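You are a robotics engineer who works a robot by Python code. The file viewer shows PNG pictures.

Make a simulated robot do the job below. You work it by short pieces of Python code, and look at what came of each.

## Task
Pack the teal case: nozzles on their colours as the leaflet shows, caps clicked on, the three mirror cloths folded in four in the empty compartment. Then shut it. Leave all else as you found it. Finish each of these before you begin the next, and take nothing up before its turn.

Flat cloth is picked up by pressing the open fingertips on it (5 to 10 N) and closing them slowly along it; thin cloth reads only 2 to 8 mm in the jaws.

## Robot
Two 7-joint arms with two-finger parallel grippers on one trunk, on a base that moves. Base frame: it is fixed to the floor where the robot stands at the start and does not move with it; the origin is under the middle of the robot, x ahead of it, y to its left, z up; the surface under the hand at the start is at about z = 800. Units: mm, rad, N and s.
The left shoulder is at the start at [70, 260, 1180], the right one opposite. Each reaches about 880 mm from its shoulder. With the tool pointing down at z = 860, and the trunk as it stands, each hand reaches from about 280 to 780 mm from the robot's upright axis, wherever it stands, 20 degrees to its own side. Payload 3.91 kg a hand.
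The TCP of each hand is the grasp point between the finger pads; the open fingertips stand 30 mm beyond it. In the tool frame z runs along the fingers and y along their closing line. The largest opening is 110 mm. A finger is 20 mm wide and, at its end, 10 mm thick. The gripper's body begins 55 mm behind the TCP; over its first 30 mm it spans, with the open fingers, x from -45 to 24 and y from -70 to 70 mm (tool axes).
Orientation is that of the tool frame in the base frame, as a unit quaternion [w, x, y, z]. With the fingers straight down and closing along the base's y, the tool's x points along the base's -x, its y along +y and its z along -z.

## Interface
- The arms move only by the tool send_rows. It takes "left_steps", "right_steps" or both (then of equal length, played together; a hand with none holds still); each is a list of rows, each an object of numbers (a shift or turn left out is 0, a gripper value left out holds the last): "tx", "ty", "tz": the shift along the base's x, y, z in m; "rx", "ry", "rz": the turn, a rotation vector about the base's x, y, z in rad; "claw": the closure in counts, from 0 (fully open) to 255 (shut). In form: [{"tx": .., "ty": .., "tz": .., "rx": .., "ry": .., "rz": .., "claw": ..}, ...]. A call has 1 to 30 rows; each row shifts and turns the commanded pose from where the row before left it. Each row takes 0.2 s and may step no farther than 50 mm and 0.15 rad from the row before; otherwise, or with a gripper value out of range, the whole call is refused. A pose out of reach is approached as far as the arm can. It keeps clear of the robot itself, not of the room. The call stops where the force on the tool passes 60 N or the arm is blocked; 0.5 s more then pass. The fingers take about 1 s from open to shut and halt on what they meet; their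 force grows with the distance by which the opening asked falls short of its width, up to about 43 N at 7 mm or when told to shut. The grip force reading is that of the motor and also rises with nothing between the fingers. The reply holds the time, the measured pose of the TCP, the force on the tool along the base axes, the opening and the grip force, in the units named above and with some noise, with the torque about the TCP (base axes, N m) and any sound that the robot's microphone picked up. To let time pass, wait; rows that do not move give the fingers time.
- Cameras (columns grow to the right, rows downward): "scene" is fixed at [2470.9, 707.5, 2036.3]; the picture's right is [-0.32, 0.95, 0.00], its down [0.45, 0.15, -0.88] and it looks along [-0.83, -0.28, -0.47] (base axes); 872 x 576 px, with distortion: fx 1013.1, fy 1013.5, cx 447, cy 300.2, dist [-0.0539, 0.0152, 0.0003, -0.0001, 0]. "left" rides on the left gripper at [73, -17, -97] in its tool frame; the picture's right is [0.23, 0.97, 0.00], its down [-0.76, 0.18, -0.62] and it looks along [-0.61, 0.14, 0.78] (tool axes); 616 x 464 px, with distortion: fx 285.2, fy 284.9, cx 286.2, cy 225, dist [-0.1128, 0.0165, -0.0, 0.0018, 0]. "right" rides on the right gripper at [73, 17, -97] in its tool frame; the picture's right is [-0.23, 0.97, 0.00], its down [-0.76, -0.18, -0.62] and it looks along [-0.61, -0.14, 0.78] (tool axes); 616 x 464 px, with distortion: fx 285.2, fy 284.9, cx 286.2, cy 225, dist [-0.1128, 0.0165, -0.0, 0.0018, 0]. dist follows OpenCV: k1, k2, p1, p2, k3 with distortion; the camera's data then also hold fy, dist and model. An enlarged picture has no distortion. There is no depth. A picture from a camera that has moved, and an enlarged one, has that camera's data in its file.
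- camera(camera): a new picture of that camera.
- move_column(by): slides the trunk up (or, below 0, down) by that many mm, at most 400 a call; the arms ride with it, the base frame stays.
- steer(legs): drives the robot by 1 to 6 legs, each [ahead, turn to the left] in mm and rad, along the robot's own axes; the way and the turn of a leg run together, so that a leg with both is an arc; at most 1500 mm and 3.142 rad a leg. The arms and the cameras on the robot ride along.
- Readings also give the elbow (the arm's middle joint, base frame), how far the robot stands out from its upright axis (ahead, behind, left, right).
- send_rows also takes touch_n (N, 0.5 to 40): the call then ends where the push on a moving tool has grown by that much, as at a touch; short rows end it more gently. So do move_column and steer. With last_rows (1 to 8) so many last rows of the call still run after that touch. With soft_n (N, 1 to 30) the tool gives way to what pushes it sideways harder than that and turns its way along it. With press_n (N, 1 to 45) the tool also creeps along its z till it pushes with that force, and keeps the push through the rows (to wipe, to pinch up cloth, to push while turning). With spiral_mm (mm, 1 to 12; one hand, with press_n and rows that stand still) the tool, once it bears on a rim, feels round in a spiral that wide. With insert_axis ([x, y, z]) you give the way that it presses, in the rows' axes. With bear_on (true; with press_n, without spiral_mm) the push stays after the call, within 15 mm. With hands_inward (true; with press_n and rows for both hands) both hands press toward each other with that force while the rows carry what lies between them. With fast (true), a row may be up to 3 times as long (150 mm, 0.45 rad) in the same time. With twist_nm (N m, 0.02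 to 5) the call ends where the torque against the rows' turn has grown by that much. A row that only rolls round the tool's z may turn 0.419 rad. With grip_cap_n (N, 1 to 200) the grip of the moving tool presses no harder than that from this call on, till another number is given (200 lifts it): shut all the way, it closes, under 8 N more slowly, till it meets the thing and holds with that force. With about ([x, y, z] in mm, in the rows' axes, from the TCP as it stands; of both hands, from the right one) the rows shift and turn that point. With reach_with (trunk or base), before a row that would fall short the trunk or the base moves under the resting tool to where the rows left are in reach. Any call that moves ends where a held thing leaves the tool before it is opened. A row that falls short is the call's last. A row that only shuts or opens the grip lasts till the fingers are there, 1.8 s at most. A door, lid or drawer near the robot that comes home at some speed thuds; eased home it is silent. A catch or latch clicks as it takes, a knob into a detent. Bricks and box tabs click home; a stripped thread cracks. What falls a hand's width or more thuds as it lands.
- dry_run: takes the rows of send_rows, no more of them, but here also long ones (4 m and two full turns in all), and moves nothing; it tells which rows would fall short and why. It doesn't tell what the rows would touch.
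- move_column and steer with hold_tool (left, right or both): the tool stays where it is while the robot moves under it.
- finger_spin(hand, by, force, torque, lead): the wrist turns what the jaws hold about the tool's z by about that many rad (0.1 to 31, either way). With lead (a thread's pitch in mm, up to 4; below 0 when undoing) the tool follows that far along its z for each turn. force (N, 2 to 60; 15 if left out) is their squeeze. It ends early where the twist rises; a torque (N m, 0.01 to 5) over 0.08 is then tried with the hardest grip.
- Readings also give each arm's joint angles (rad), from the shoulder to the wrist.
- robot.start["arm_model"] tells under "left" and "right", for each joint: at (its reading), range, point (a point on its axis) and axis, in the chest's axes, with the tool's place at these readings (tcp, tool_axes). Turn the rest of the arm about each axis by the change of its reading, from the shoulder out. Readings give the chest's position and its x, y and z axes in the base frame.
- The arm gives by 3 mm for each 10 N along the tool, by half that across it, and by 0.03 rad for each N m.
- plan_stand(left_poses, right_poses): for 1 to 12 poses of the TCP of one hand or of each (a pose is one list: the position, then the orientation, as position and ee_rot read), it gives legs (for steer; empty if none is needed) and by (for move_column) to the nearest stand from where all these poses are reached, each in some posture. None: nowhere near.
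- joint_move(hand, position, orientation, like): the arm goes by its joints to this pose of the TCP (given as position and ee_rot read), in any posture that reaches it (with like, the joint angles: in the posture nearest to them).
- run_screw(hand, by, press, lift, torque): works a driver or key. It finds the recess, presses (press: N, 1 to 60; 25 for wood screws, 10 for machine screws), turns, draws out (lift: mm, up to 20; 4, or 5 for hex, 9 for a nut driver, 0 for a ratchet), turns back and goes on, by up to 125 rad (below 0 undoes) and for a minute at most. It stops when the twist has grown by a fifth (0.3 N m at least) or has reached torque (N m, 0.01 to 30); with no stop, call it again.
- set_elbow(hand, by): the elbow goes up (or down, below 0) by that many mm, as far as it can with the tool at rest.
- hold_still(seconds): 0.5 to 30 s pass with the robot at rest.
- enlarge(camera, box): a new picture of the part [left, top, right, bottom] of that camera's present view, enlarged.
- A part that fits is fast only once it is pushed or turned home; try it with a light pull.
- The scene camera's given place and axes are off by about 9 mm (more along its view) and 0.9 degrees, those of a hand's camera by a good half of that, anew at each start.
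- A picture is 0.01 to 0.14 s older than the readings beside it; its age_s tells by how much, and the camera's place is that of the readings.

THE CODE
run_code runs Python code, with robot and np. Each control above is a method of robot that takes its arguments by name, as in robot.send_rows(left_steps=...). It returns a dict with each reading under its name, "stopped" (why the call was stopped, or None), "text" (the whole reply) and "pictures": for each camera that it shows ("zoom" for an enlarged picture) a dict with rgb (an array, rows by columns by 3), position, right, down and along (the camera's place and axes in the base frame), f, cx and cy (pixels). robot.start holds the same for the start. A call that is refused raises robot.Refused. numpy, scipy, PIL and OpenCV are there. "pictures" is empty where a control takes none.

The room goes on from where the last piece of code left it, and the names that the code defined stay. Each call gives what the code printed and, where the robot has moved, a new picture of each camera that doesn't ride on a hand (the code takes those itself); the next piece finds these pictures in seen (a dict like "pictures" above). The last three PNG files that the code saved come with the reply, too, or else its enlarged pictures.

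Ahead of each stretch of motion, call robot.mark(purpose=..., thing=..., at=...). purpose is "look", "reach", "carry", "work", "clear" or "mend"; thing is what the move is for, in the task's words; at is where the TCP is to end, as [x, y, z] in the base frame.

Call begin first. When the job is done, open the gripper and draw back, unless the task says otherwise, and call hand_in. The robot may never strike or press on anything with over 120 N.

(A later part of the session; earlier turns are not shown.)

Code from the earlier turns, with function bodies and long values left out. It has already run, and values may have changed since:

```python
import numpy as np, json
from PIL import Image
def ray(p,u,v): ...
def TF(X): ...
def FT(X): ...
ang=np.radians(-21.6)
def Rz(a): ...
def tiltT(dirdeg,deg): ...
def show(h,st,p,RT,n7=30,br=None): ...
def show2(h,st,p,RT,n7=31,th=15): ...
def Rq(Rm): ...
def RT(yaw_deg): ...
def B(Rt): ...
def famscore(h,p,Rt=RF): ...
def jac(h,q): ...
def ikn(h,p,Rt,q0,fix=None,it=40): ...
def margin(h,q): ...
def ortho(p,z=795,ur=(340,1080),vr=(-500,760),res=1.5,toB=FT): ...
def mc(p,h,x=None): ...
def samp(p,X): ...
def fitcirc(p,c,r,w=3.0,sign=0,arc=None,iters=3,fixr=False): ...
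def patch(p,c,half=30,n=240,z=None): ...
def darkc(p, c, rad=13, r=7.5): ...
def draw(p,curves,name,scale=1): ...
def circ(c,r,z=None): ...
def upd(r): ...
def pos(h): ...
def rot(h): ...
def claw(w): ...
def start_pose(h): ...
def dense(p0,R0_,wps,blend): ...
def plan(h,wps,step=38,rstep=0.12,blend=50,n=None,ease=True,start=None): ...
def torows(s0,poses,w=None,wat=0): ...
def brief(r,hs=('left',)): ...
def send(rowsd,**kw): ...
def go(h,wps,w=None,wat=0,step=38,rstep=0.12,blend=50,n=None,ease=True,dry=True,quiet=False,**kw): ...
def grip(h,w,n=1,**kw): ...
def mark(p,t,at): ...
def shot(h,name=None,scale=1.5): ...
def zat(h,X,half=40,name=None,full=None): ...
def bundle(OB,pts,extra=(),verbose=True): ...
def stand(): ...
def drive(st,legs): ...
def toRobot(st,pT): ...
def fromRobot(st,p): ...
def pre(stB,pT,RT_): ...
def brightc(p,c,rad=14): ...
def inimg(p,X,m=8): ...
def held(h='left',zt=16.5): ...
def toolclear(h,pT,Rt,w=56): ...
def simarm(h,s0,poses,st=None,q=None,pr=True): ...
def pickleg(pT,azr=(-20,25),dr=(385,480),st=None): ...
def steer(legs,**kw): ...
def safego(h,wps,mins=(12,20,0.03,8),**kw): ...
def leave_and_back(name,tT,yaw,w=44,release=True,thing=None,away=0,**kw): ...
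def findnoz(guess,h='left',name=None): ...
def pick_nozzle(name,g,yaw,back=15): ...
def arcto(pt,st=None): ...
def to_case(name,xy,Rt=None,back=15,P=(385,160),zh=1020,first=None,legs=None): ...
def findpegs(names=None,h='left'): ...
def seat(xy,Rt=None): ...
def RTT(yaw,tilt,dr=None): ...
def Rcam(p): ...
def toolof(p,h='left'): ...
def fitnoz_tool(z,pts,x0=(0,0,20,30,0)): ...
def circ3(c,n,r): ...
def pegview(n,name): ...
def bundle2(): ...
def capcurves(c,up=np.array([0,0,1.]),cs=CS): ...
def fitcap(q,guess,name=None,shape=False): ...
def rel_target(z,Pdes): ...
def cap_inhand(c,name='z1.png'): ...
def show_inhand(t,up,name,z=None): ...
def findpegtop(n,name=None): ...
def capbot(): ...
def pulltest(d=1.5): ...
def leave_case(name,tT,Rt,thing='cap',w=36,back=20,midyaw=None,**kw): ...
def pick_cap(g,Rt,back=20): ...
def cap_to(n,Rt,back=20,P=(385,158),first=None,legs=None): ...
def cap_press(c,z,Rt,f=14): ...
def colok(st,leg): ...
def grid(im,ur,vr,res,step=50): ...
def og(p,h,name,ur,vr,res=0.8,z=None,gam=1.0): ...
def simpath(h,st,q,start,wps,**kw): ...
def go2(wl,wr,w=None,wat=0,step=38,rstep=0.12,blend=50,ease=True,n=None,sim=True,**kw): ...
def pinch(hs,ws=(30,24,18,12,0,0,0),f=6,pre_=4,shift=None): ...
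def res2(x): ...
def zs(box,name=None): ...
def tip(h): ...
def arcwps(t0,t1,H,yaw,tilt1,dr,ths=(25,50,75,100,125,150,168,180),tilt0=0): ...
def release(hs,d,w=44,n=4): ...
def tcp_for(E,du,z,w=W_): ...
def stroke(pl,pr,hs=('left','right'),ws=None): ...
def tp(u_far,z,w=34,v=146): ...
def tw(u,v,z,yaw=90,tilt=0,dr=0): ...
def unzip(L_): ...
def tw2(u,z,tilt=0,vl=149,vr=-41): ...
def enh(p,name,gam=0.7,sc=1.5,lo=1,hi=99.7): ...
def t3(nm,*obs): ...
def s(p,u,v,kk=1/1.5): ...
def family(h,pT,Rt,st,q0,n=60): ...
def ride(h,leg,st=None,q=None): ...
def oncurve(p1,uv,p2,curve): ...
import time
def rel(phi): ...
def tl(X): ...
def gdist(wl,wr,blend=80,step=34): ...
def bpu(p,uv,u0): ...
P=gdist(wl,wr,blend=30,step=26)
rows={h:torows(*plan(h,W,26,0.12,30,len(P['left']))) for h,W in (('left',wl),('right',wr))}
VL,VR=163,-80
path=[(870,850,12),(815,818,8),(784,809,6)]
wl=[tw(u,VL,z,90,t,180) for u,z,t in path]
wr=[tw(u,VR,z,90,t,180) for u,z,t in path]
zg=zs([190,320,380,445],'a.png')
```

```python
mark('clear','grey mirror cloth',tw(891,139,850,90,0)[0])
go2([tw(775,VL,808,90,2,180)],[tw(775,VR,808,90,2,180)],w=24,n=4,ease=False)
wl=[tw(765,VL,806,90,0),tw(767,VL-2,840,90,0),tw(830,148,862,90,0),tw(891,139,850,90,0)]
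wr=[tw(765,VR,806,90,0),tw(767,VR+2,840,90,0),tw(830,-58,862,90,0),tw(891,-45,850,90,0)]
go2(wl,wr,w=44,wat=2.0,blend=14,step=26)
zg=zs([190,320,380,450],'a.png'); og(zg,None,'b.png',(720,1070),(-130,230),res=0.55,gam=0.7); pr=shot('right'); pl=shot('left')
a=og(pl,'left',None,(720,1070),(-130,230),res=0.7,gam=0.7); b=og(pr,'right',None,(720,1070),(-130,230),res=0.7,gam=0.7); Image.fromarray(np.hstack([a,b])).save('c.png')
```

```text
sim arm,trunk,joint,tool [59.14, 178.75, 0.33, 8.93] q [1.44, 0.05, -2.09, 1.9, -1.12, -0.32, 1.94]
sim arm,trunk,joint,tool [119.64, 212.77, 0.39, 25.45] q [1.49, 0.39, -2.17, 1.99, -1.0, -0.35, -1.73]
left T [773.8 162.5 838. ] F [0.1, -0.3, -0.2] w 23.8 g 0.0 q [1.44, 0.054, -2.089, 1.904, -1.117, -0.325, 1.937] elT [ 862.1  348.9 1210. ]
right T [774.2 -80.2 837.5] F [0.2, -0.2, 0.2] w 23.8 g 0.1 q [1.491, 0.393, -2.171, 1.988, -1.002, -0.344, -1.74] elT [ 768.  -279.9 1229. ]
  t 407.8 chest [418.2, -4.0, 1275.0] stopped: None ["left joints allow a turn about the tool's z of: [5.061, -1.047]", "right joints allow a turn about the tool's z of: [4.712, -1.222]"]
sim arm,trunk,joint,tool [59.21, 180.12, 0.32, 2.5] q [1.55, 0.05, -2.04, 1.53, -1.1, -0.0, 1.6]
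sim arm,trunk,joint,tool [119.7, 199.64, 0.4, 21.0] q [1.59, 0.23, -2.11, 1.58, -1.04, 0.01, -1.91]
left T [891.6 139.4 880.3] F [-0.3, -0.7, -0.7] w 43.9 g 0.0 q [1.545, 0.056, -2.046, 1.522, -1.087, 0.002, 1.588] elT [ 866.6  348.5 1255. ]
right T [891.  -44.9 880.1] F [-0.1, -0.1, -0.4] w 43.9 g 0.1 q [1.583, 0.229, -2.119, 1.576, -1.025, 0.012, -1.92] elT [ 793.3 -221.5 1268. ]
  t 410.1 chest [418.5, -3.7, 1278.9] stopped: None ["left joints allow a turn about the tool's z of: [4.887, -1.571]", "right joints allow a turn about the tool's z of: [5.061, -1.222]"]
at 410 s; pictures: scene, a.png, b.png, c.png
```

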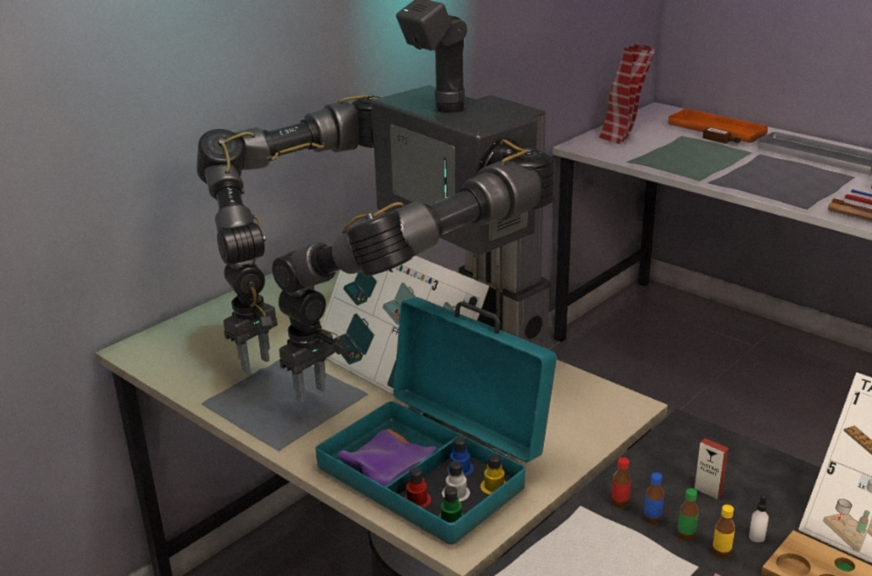

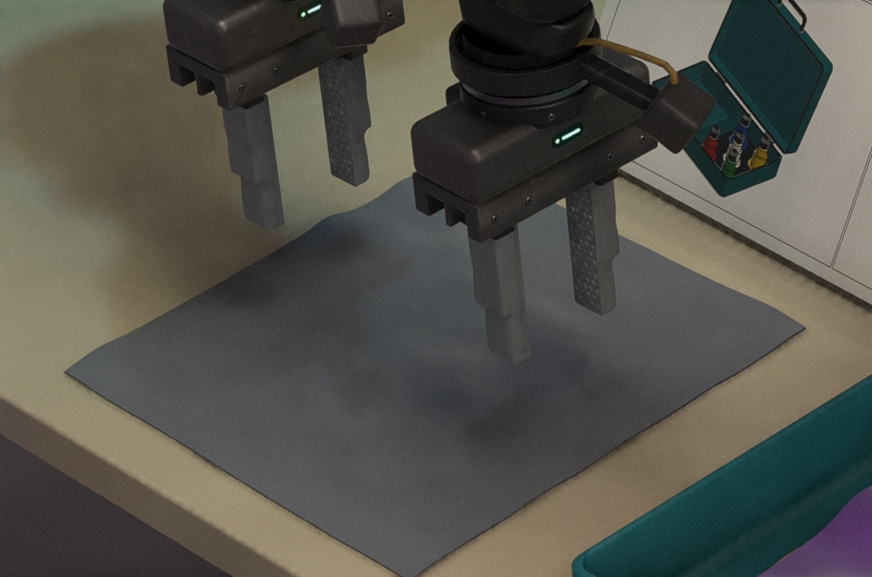

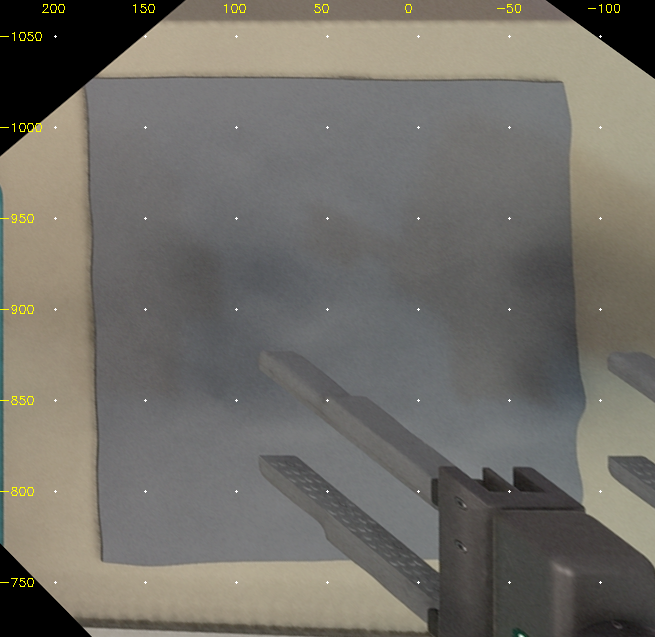

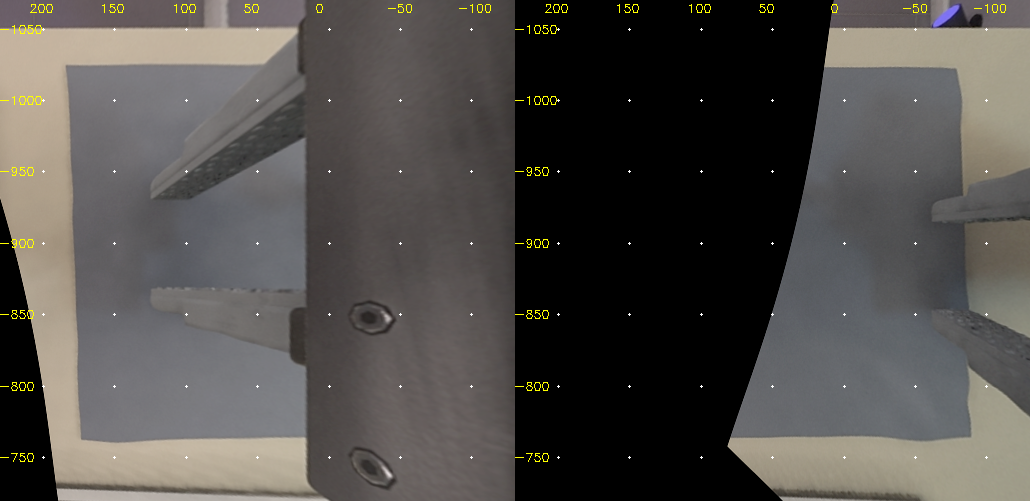

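```python
mark('reach','grey mirror cloth',tw(893.5,138,805.5,90)[0])
go2([tw(893.5,138,805.5,90)],[tw(893,-46,805.5,90)],step=20)
mark('work','grey mirror cloth',tw(893.5,138,801,90)[0])
pinch(('left','right'),ws=(37,30,24,18,12,0,0),f=6,pre_=3)
zg=zs([190,320,380,450],'a.png'); pl=shot('left','b.png'); pr=shot('right','c.png')
```

```text
sim arm,trunk,joint,tool [82.47, 177.82, 0.38, 94.09] q [1.46, 0.02, -2.09, 1.42, -1.03, -0.03, 1.54]
sim arm,trunk,joint,tool [165.88, 195.56, 0.41, 128.17] q [1.5, 0.2, -2.15, 1.48, -0.97, -0.02, -1.97]
left T [894.  138.2 835.6] F [0.2, -0.4, 0.1] w 43.9 g 0.1 q [1.457, 0.031, -2.082, 1.414, -1.04, -0.031, 1.522] elT [ 861.7  339.  1221. ]
right T [892.9 -45.8 835.5] F [0.3, -0.1, 0.1] w 43.9 g 0.0 q [1.497, 0.204, -2.15, 1.477, -0.97, -0.017, -1.977] elT [ 792.7 -212.1 1234. ]
  t 411.3 chest [418.3, -3.8, 1278.6] stopped: None ["left joints allow a turn about the tool's z of: [4.712, -1.571]", "right joints allow a turn about the tool's z of: [5.236, -1.222]"]
left T [893.  137.7 831.5] F [-0.2, -0.2, 3.2] w 2.5 g 5.4 q [1.445, 0.026, -2.08, 1.401, -1.042, -0.038, 1.513] elT [ 860.8  338.7 1216. ]
right T [892.9 -45.5 831.5] F [-1.2, 0.7, 7.8] w 2.2 g 43.0 q [1.487, 0.201, -2.152, 1.466, -0.965, -0.023, -1.981] elT [ 792.4 -211.1 1231. ]
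  t 419.1 chest [417.2, -3.3, 1278.6] stopped: None ["left joints allow a turn about the tool's z of: [4.712, -1.745]", "right joints allow a turn about the tool's z of: [5.236, -1.222]"]
at 419 s; pictures: scene, a.png, b.png, c.png
```

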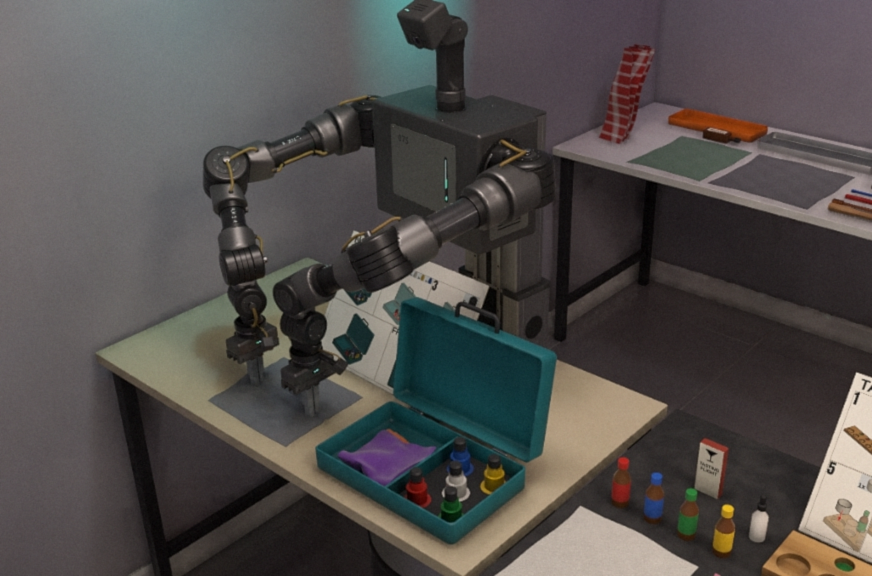

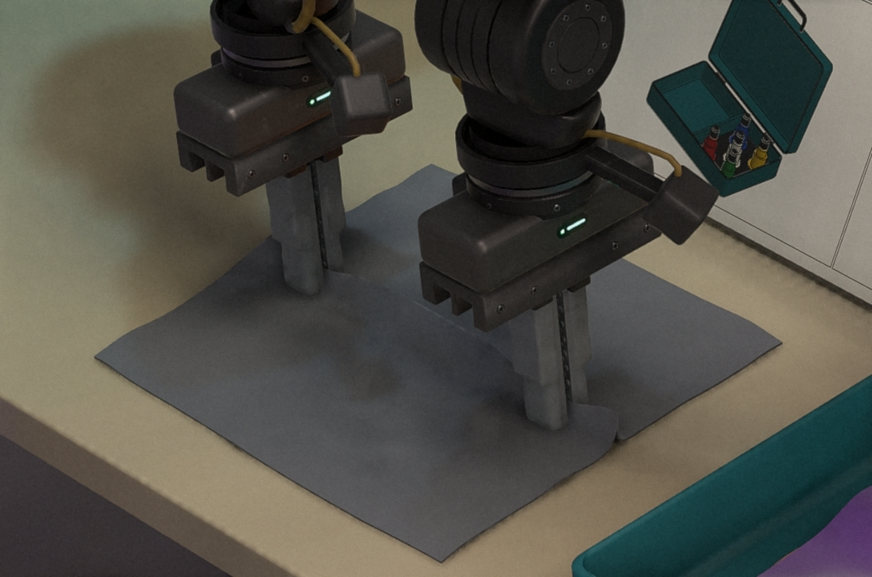

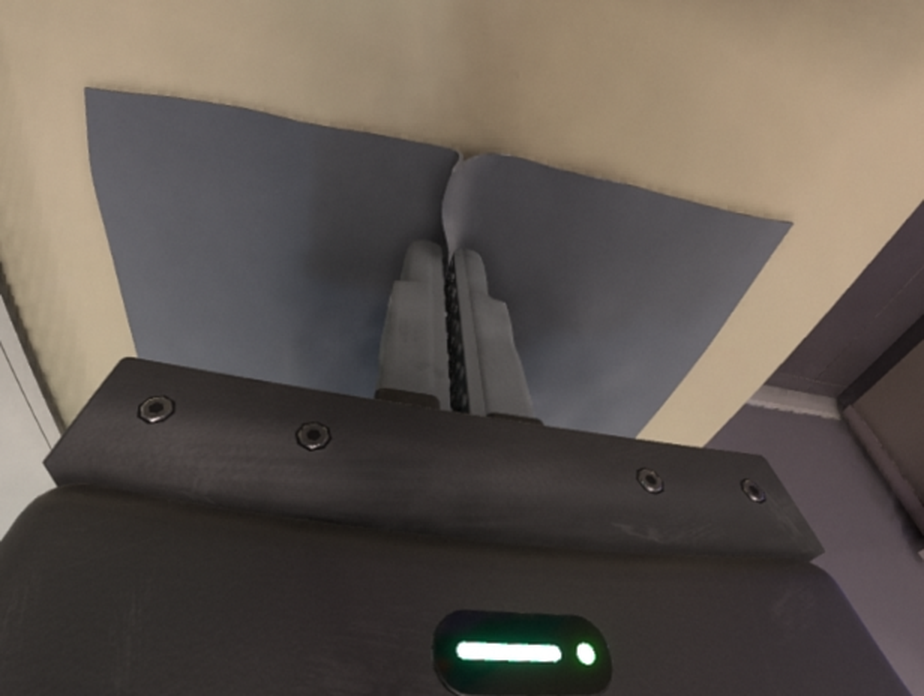

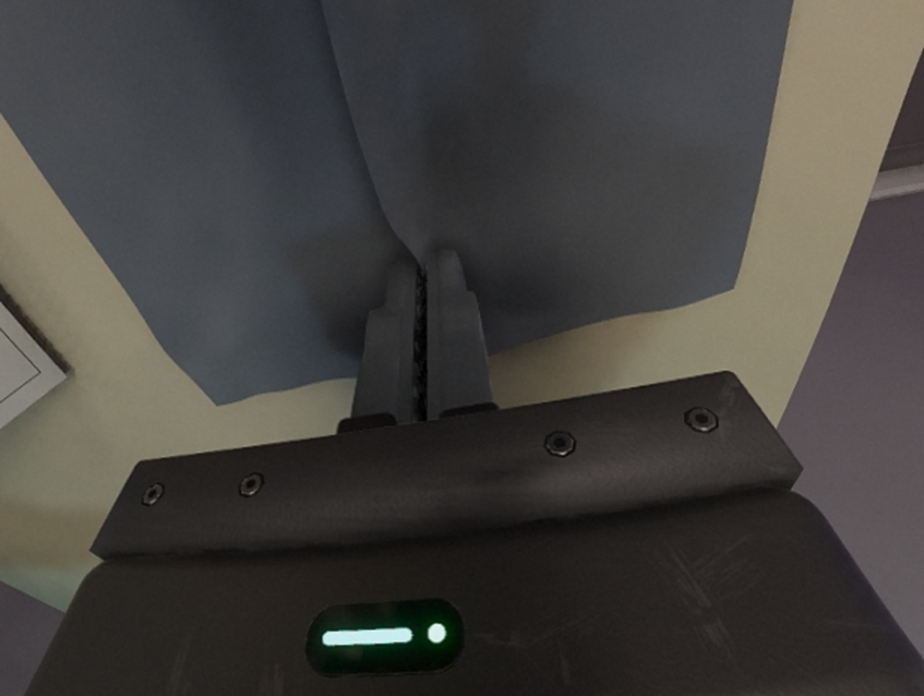

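```python
VL,VR=138,-46
def t2(u,z,t=0): return tw(u+0.5,VL,z,90,t),tw(u-0.5,VR,z,90,t)
def both(path): 
    W=[t2(*p) for p in path]; return [w[0] for w in W],[w[1] for w in W]
mark('work','grey mirror cloth',t2(941,811,9)[0][0])
go2(*both([(893,812),(886,850),(852,918),(830,940)]),w=0,blend=25,step=26)
zg=zs([210,300,420,439],'a.png'); pl=shot('left','b.png'); pr=shot('right','c.png')
```

```text
sim arm,trunk,joint,tool [83.48, 178.94, 0.23, 66.35] q [1.69, 0.09, -1.89, 1.86, -1.24, 0.02, 1.88]
sim arm,trunk,joint,tool [146.35, 196.46, 0.32, 126.81] q [1.75, 0.32, -2.02, 1.96, -1.15, 0.02, -1.66]
left T [830.5 138.3 967.9] F [0.0, -0.4, -0.3] w 2.5 g 5.2 q [1.71, 0.082, -1.923, 1.876, -1.203, 0.031, 1.894] elT [ 865.5  356.7 1317. ]
right T [829.1 -46.4 967.8] F [0.3, -0.1, 0.2] w 2.2 g 43.2 q [1.752, 0.325, -2.009, 1.967, -1.159, 0.019, -1.655] elT [ 778.3 -254.4 1328. ]
  t 421.1 chest [417.9, -3.9, 1274.9] stopped: None ["left joints allow a turn about the tool's z of: [5.061, -1.047]", "right joints allow a turn about the tool's z of: [4.712, -1.396]"]
at 422 s; pictures: scene, a.png, b.png, c.png
```

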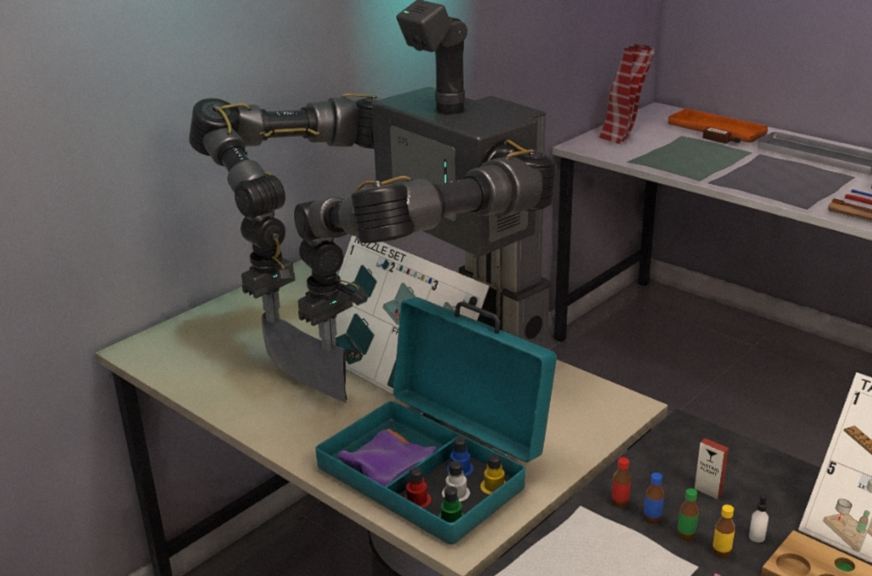

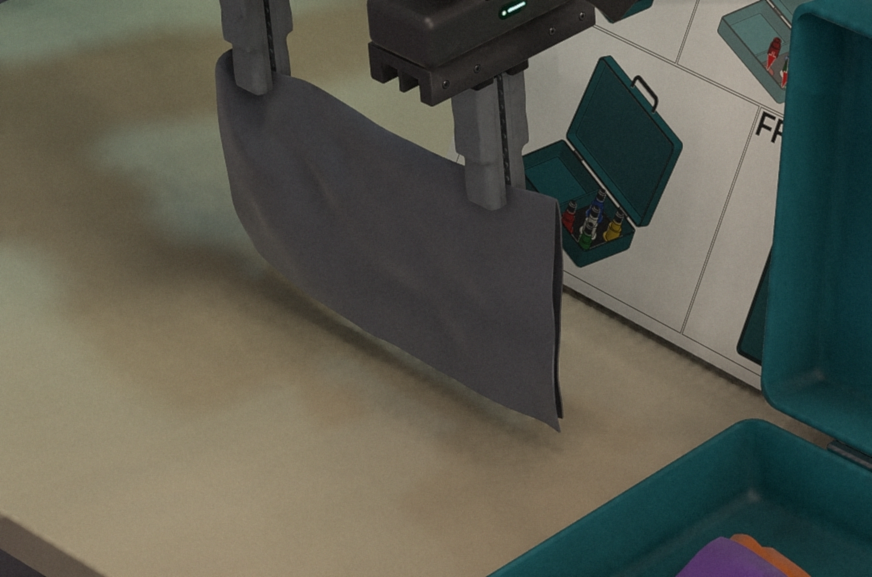

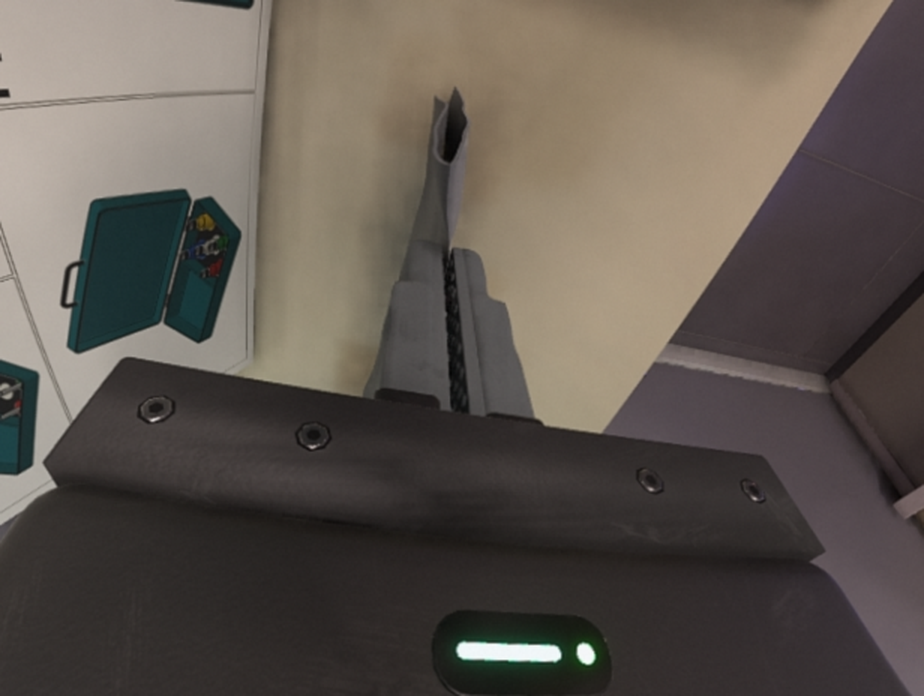

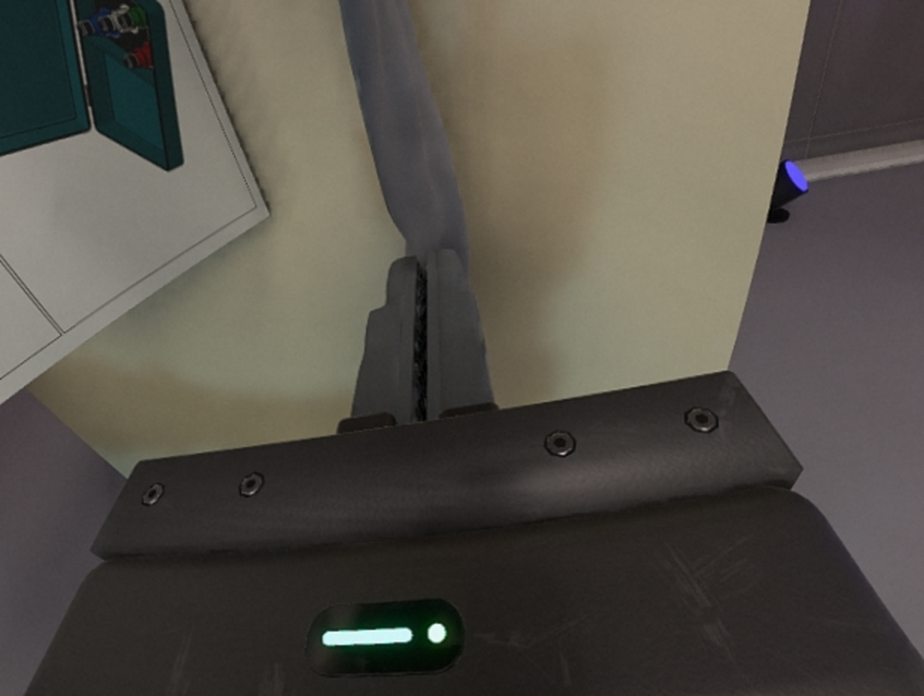

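```python
time.sleep(1)
zg=zs([245,305,355,378]); enh(zg,'a.png',gam=0.7,sc=1)
zr=zat('right',FT((835,-70,880)),90); enh(zr,'b.png',gam=0.8)
```

```text
at 422 s; pictures: a.png, b.png
```

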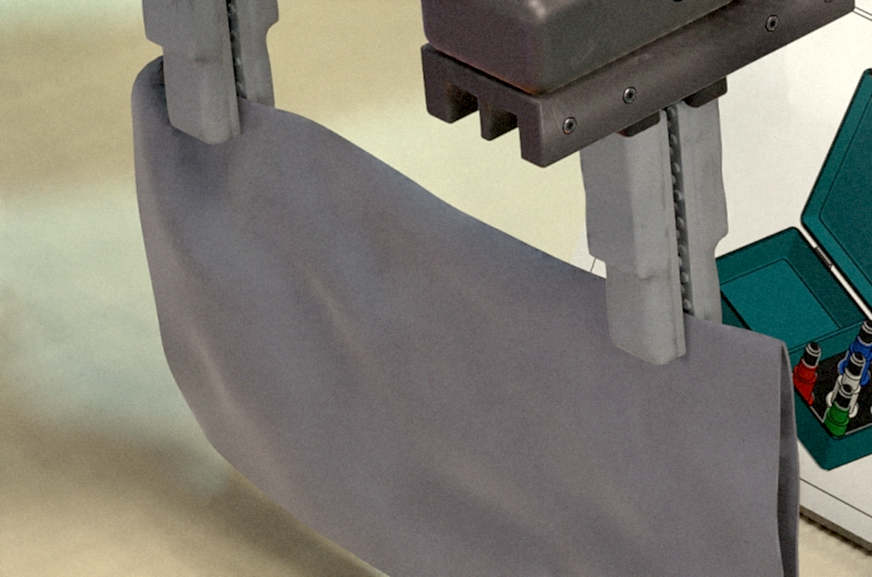

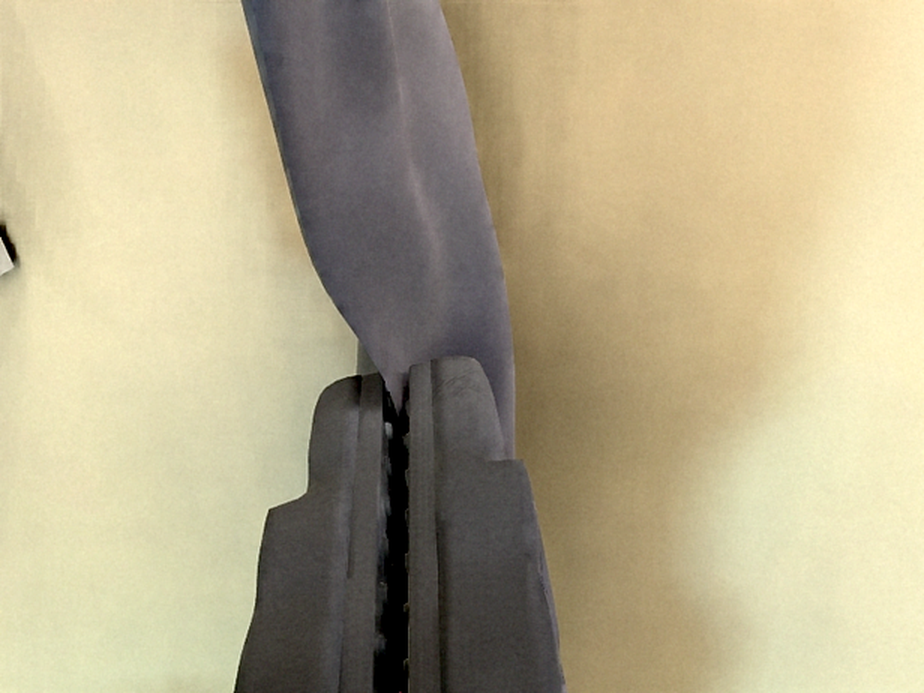

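```python
go2(*both([(816,926),(853,908,3),(888,876,6),(920,838,8),(941,811,9)]),blend=14,step=20)
zg=zs([205,335,365,441],'a.png'); pl=shot('left','b.png'); pr=shot('right','c.png')
```

```text
sim arm,trunk,joint,tool [89.03, 169.98, 0.26, 61.93] q [1.47, -0.07, -2.16, 1.01, -1.06, 0.36, 1.28]
sim arm,trunk,joint,tool [144.66, 179.56, 0.31, 114.76] q [1.48, 0.03, -2.22, 1.01, -1.06, 0.38, -2.21]
left T [946.5 137.6 840.7] F [0.3, -0.2, -0.1] w 2.5 g 5.5 q [1.457, -0.068, -2.14, 1.0, -1.079, 0.339, 1.262] elT [ 854.2  303.8 1216. ]
right T [946.3 -46.4 840.7] F [0.2, -0.1, 0.3] w 1.8 g 42.9 q [1.484, 0.038, -2.204, 1.012, -1.059, 0.365, -2.211] elT [ 803. -151. 1224.]
  t 424.8 chest [418.4, -4.0, 1275.0] stopped: None ["left joints allow a turn about the tool's z of: [4.538, -2.094]", "right joints allow a turn about the tool's z of: [5.585, -1.047]"]
at 425 s; pictures: scene, a.png, b.png, c.png
```

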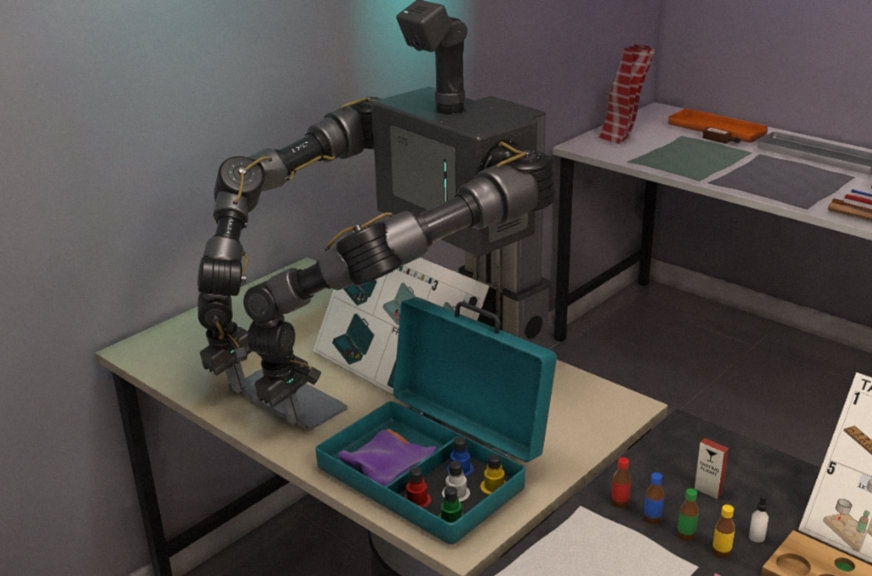

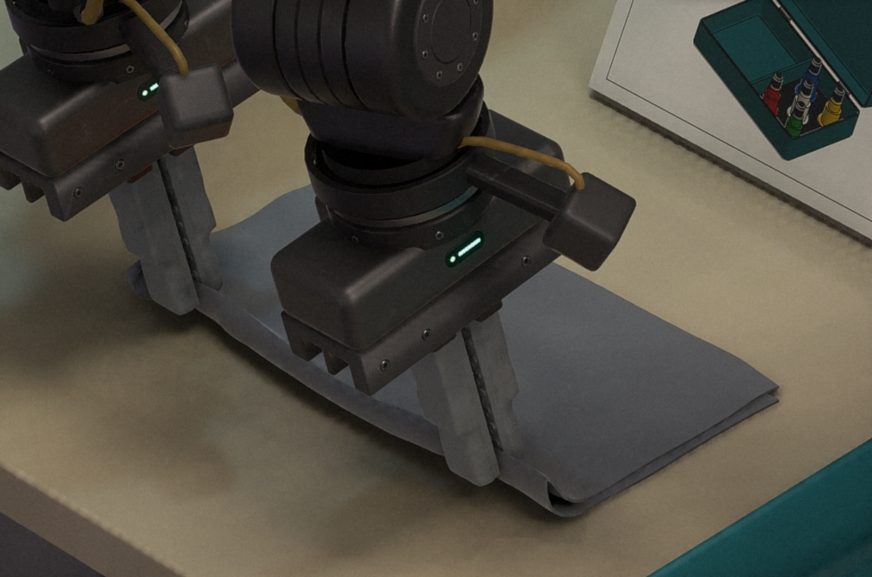

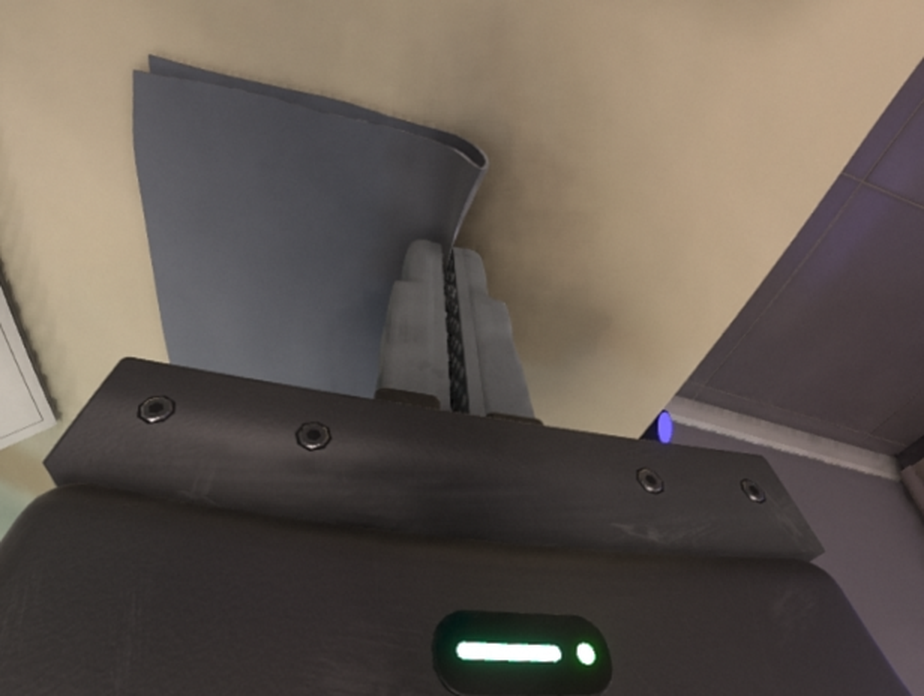

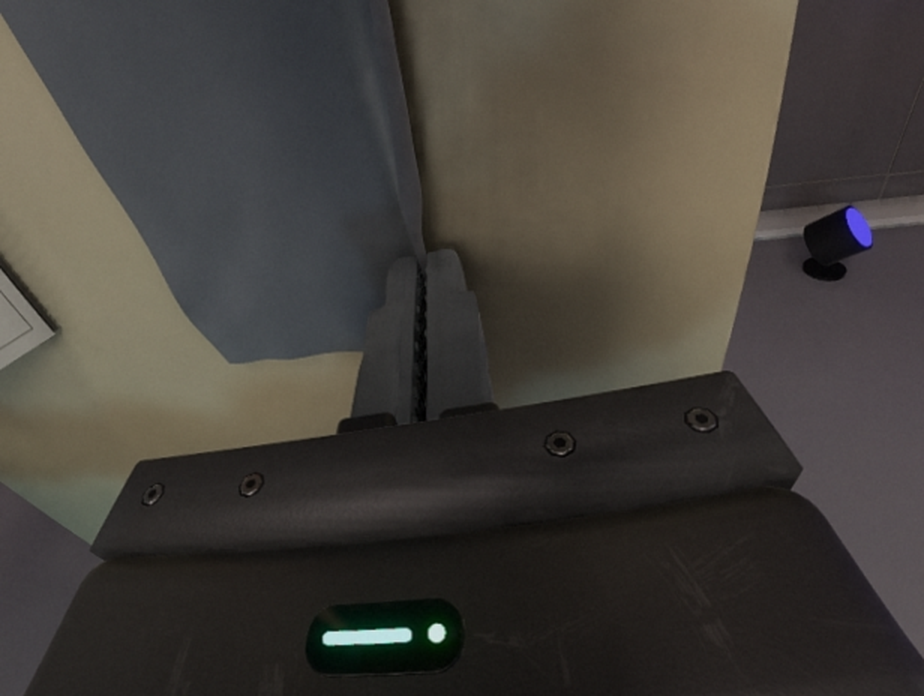

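```python
mark('clear','grey mirror cloth',t2(968,806,2)[0][0])
go2(*both([(952,811,4)]),w=22,n=4,ease=False)
go2(*both([(962,808,3),(967,805.5,2)]),n=3,ease=False,blend=5)
mark('reach','grey mirror cloth',tw(892,46,808,0)[0])
wl=[t2(965,845,2)[0],tw(935,120,885,60),tw(892,46,862,0)]
wr=[t2(965,845,2)[1],tw(925,-120,900,90),tw(870,-190,910,90)]
go2(wl,wr,w={'left':46,'right':40},wat=1.0,blend=25)
pl=shot('left','a.png'); zg=zs([205,335,365,441],'b.png')
a=og(pl,'left',None,(780,1010),(-120,220),res=0.6,gam=0.7,z=804); b=og(zg,None,None,(780,1010),(-120,220),res=0.6,gam=0.7,z=804); Image.fromarray(np.vstack([a,b])).save('c.png')
```

```text
sim arm,trunk,joint,tool [86.75, 170.54, 0.34, 152.53] q [1.47, -0.04, -2.13, 1.07, -1.05, 0.23, 1.31]
sim arm,trunk,joint,tool [148.89, 180.59, 0.36, 181.2] q [1.49, 0.07, -2.18, 1.08, -1.02, 0.26, -2.17]
left T [955.4 138.1 840.8] F [0.1, -0.2, 0.1] w 22.3 g 0.1 q [1.473, -0.052, -2.159, 1.065, -1.026, 0.253, 1.318] elT [ 856.   309.9 1223. ]
right T [954.8 -45.8 840.6] F [0.2, 0.1, 0.0] w 22.0 g 0.1 q [1.487, 0.068, -2.185, 1.075, -1.014, 0.262, -2.175] elT [ 802.  -162.1 1226.9]
  t 426.1 chest [418.5, -3.8, 1276.7] stopped: None ["left joints allow a turn about the tool's z of: [4.538, -1.92]", "right joints allow a turn about the tool's z of: [5.585, -1.047]"]
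sim arm,trunk,joint,tool [89.04, 170.2, 0.34, 155.8] q [1.46, -0.06, -2.18, 1.02, -1.0, 0.24, 1.3]
sim arm,trunk,joint,tool [149.24, 181.04, 0.37, 192.81] q [1.47, 0.05, -2.2, 1.02, -0.99, 0.25, -2.19]
left T [969.4 138.  835.1] F [0.0, -0.5, 0.0] w 22.3 g 0.0 q [1.461, -0.072, -2.178, 1.007, -1.012, 0.243, 1.293] elT [ 853.2  303.4 1218. ]
right T [968.5 -45.8 834.2] F [0.0, 0.1, 0.4] w 22.0 g 0.1 q [1.471, 0.047, -2.201, 1.014, -0.988, 0.26, -2.197] elT [ 801.3 -154.9 1221. ]
  t 427.0 chest [418.3, -4.0, 1276.7] stopped: None ["left joints allow a turn about the tool's z of: [4.538, -2.094]", "right joints allow a turn about the tool's z of: [5.585, -1.047]"]
sim arm,trunk,joint,tool [95.8, 154.89, 0.12, 162.74] q [1.7, -0.28, -2.34, 1.32, -0.8, 0.3, 0.22]
sim arm,trunk,joint,tool [57.06, 181.77, 0.37, 196.1] q [1.75, 0.59, -2.16, 1.77, -1.07, 0.05, -2.11]
left T [893.1  46.3 891.7] F [0.1, 0.0, 0.4] w 46.4 g 0.2 q [1.604, -0.218, -2.136, 1.264, -1.031, 0.194, 0.08] elT [ 839.1  249.4 1270. ]
right T [ 870.3 -190.1  940.5] F [0.2, 0.0, 0.2] w 40.0 g 0.0 q [1.77, 0.583, -2.185, 1.777, -1.042, 0.065, -2.107] elT [ 729.9 -341.3 1322. ]
  t 430.7 chest [418.4, -4.0, 1274.2] stopped: None ["left joints allow a turn about the tool's z of: [3.316, -3.142]", "right joints allow a turn about the tool's z of: [5.236, -0.873]"]
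at 431 s; pictures: scene, a.png, b.png, c.png
```

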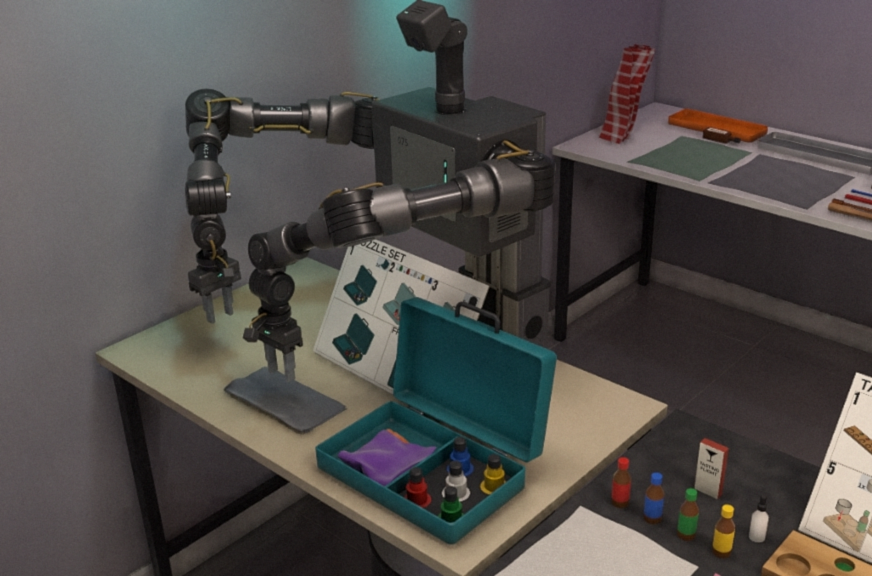

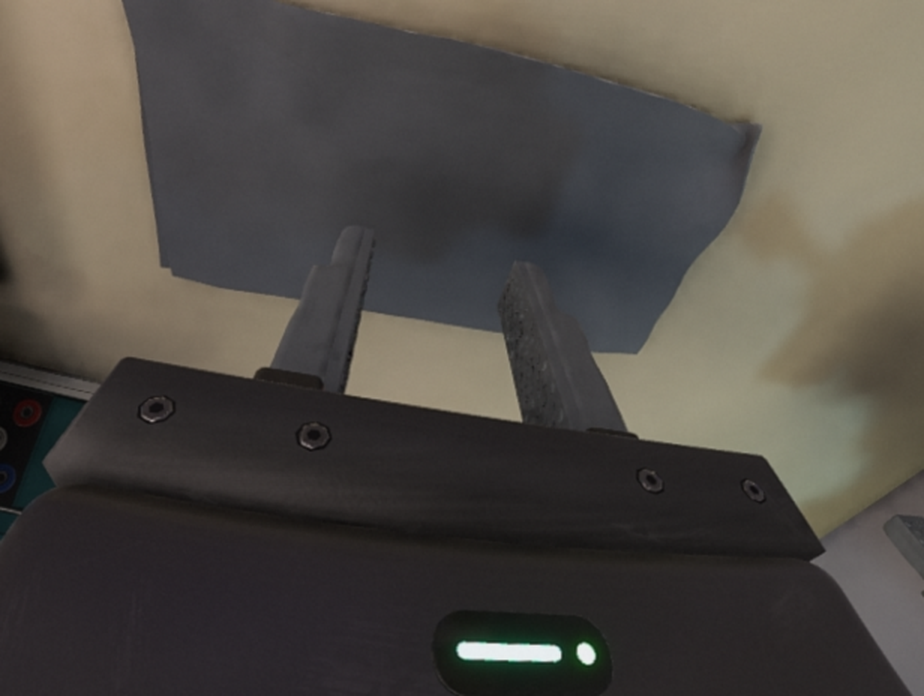

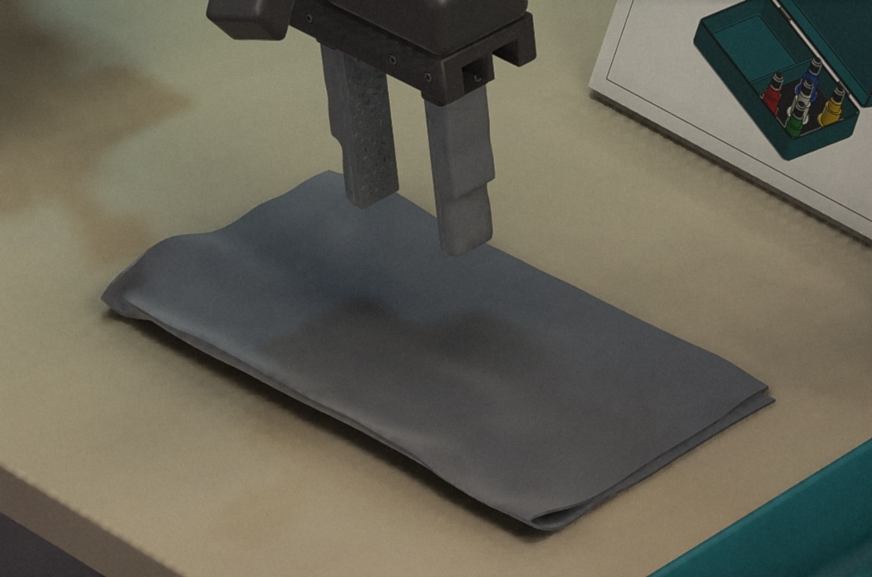

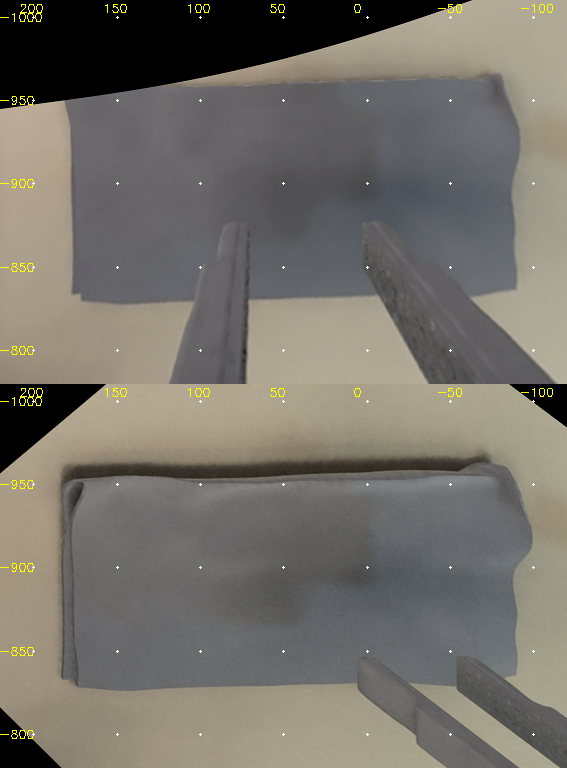

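```python
go('left',[tw(902,45.5,808,1.5)],step=22)
mark('work','grey mirror cloth',tw(902,45.5,803,1.5)[0])
pinch(('left',),ws=(39,32,25,18,12,0,0,0),f=8,pre_=3)
pl=shot('left','a.png'); zg=zs([205,335,365,441],'b.png')
```

```text
left T [903.5  45.3 838.2] F [0.0, -0.4, -0.1] w 46.4 g 0.2 q [1.456, -0.246, -2.147, 1.065, -1.033, 0.155, -0.035] elT [ 830.7  240.7 1218. ]
  t 432.0 chest [418.1, -4.2, 1276.4] stopped: None ["left joints allow a turn about the tool's z of: [3.316, -3.316]"]
left T [902.8  44.6 832.2] F [0.0, 0.2, 7.9] w 2.5 g 7.3 q [1.442, -0.25, -2.152, 1.052, -1.023, 0.143, -0.038] elT [ 829.2  239.  1213. ]
  t 439.9 chest [417.6, -3.5, 1276.4] stopped: None ["left joints allow a turn about the tool's z of: [3.142, -3.491]"]
at 440 s; pictures: scene, a.png, b.png
```

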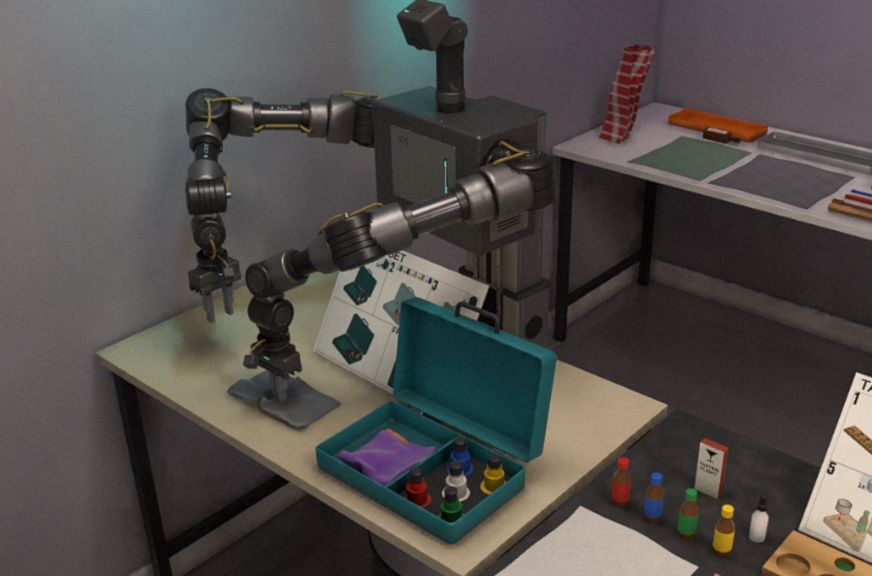

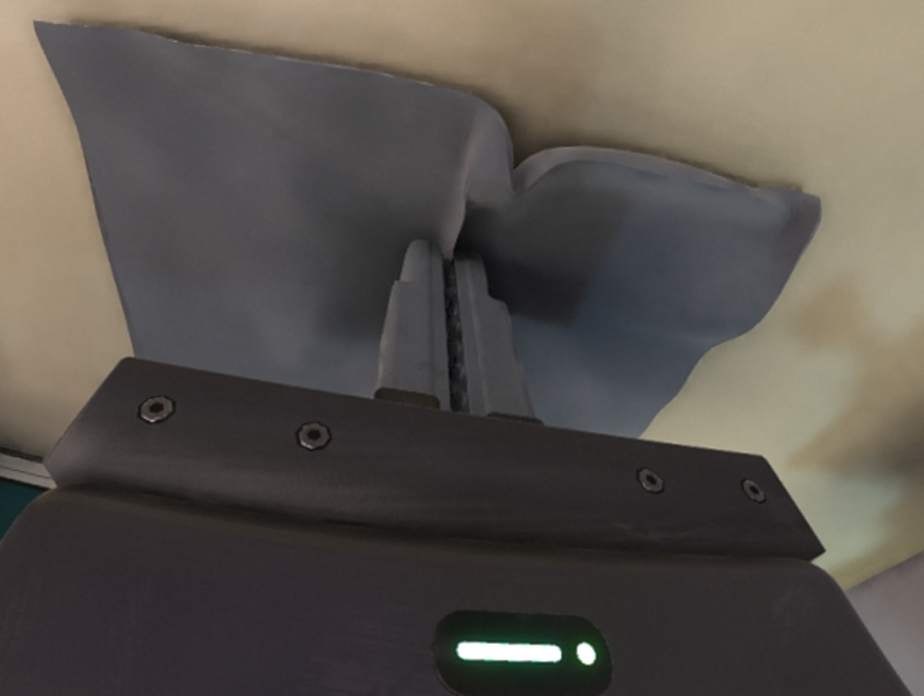

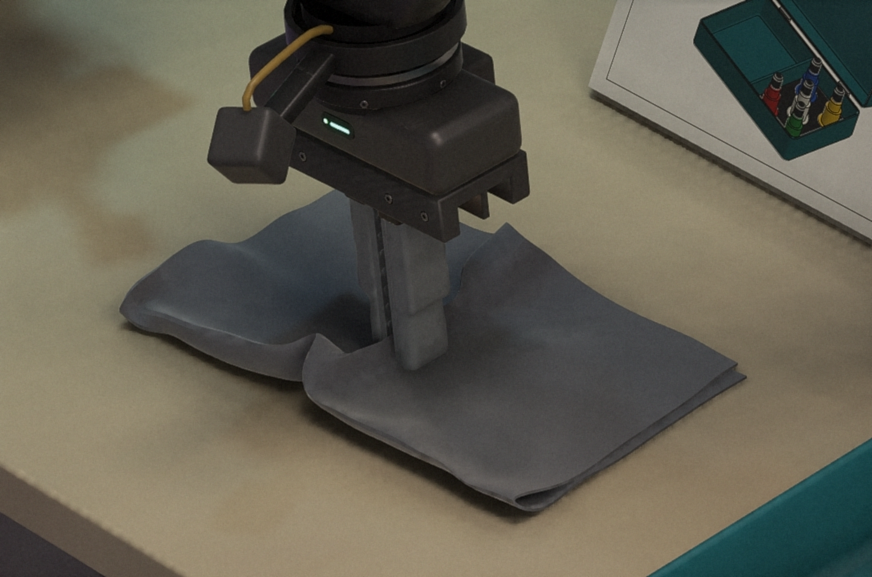

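```python
zl=zat('left',FT((915,45,812)),55); enh(zl,'a.png',gam=0.8)
zg=zs([255,368,315,408]); enh(zg,'b.png',gam=0.7,sc=1)
pr=shot('right','c.png')
r=upd(robot.camera(camera='left')); print(r['text'][:1500])
```

```text
taken
at 440 s; pictures: a.png, b.png, c.png
```

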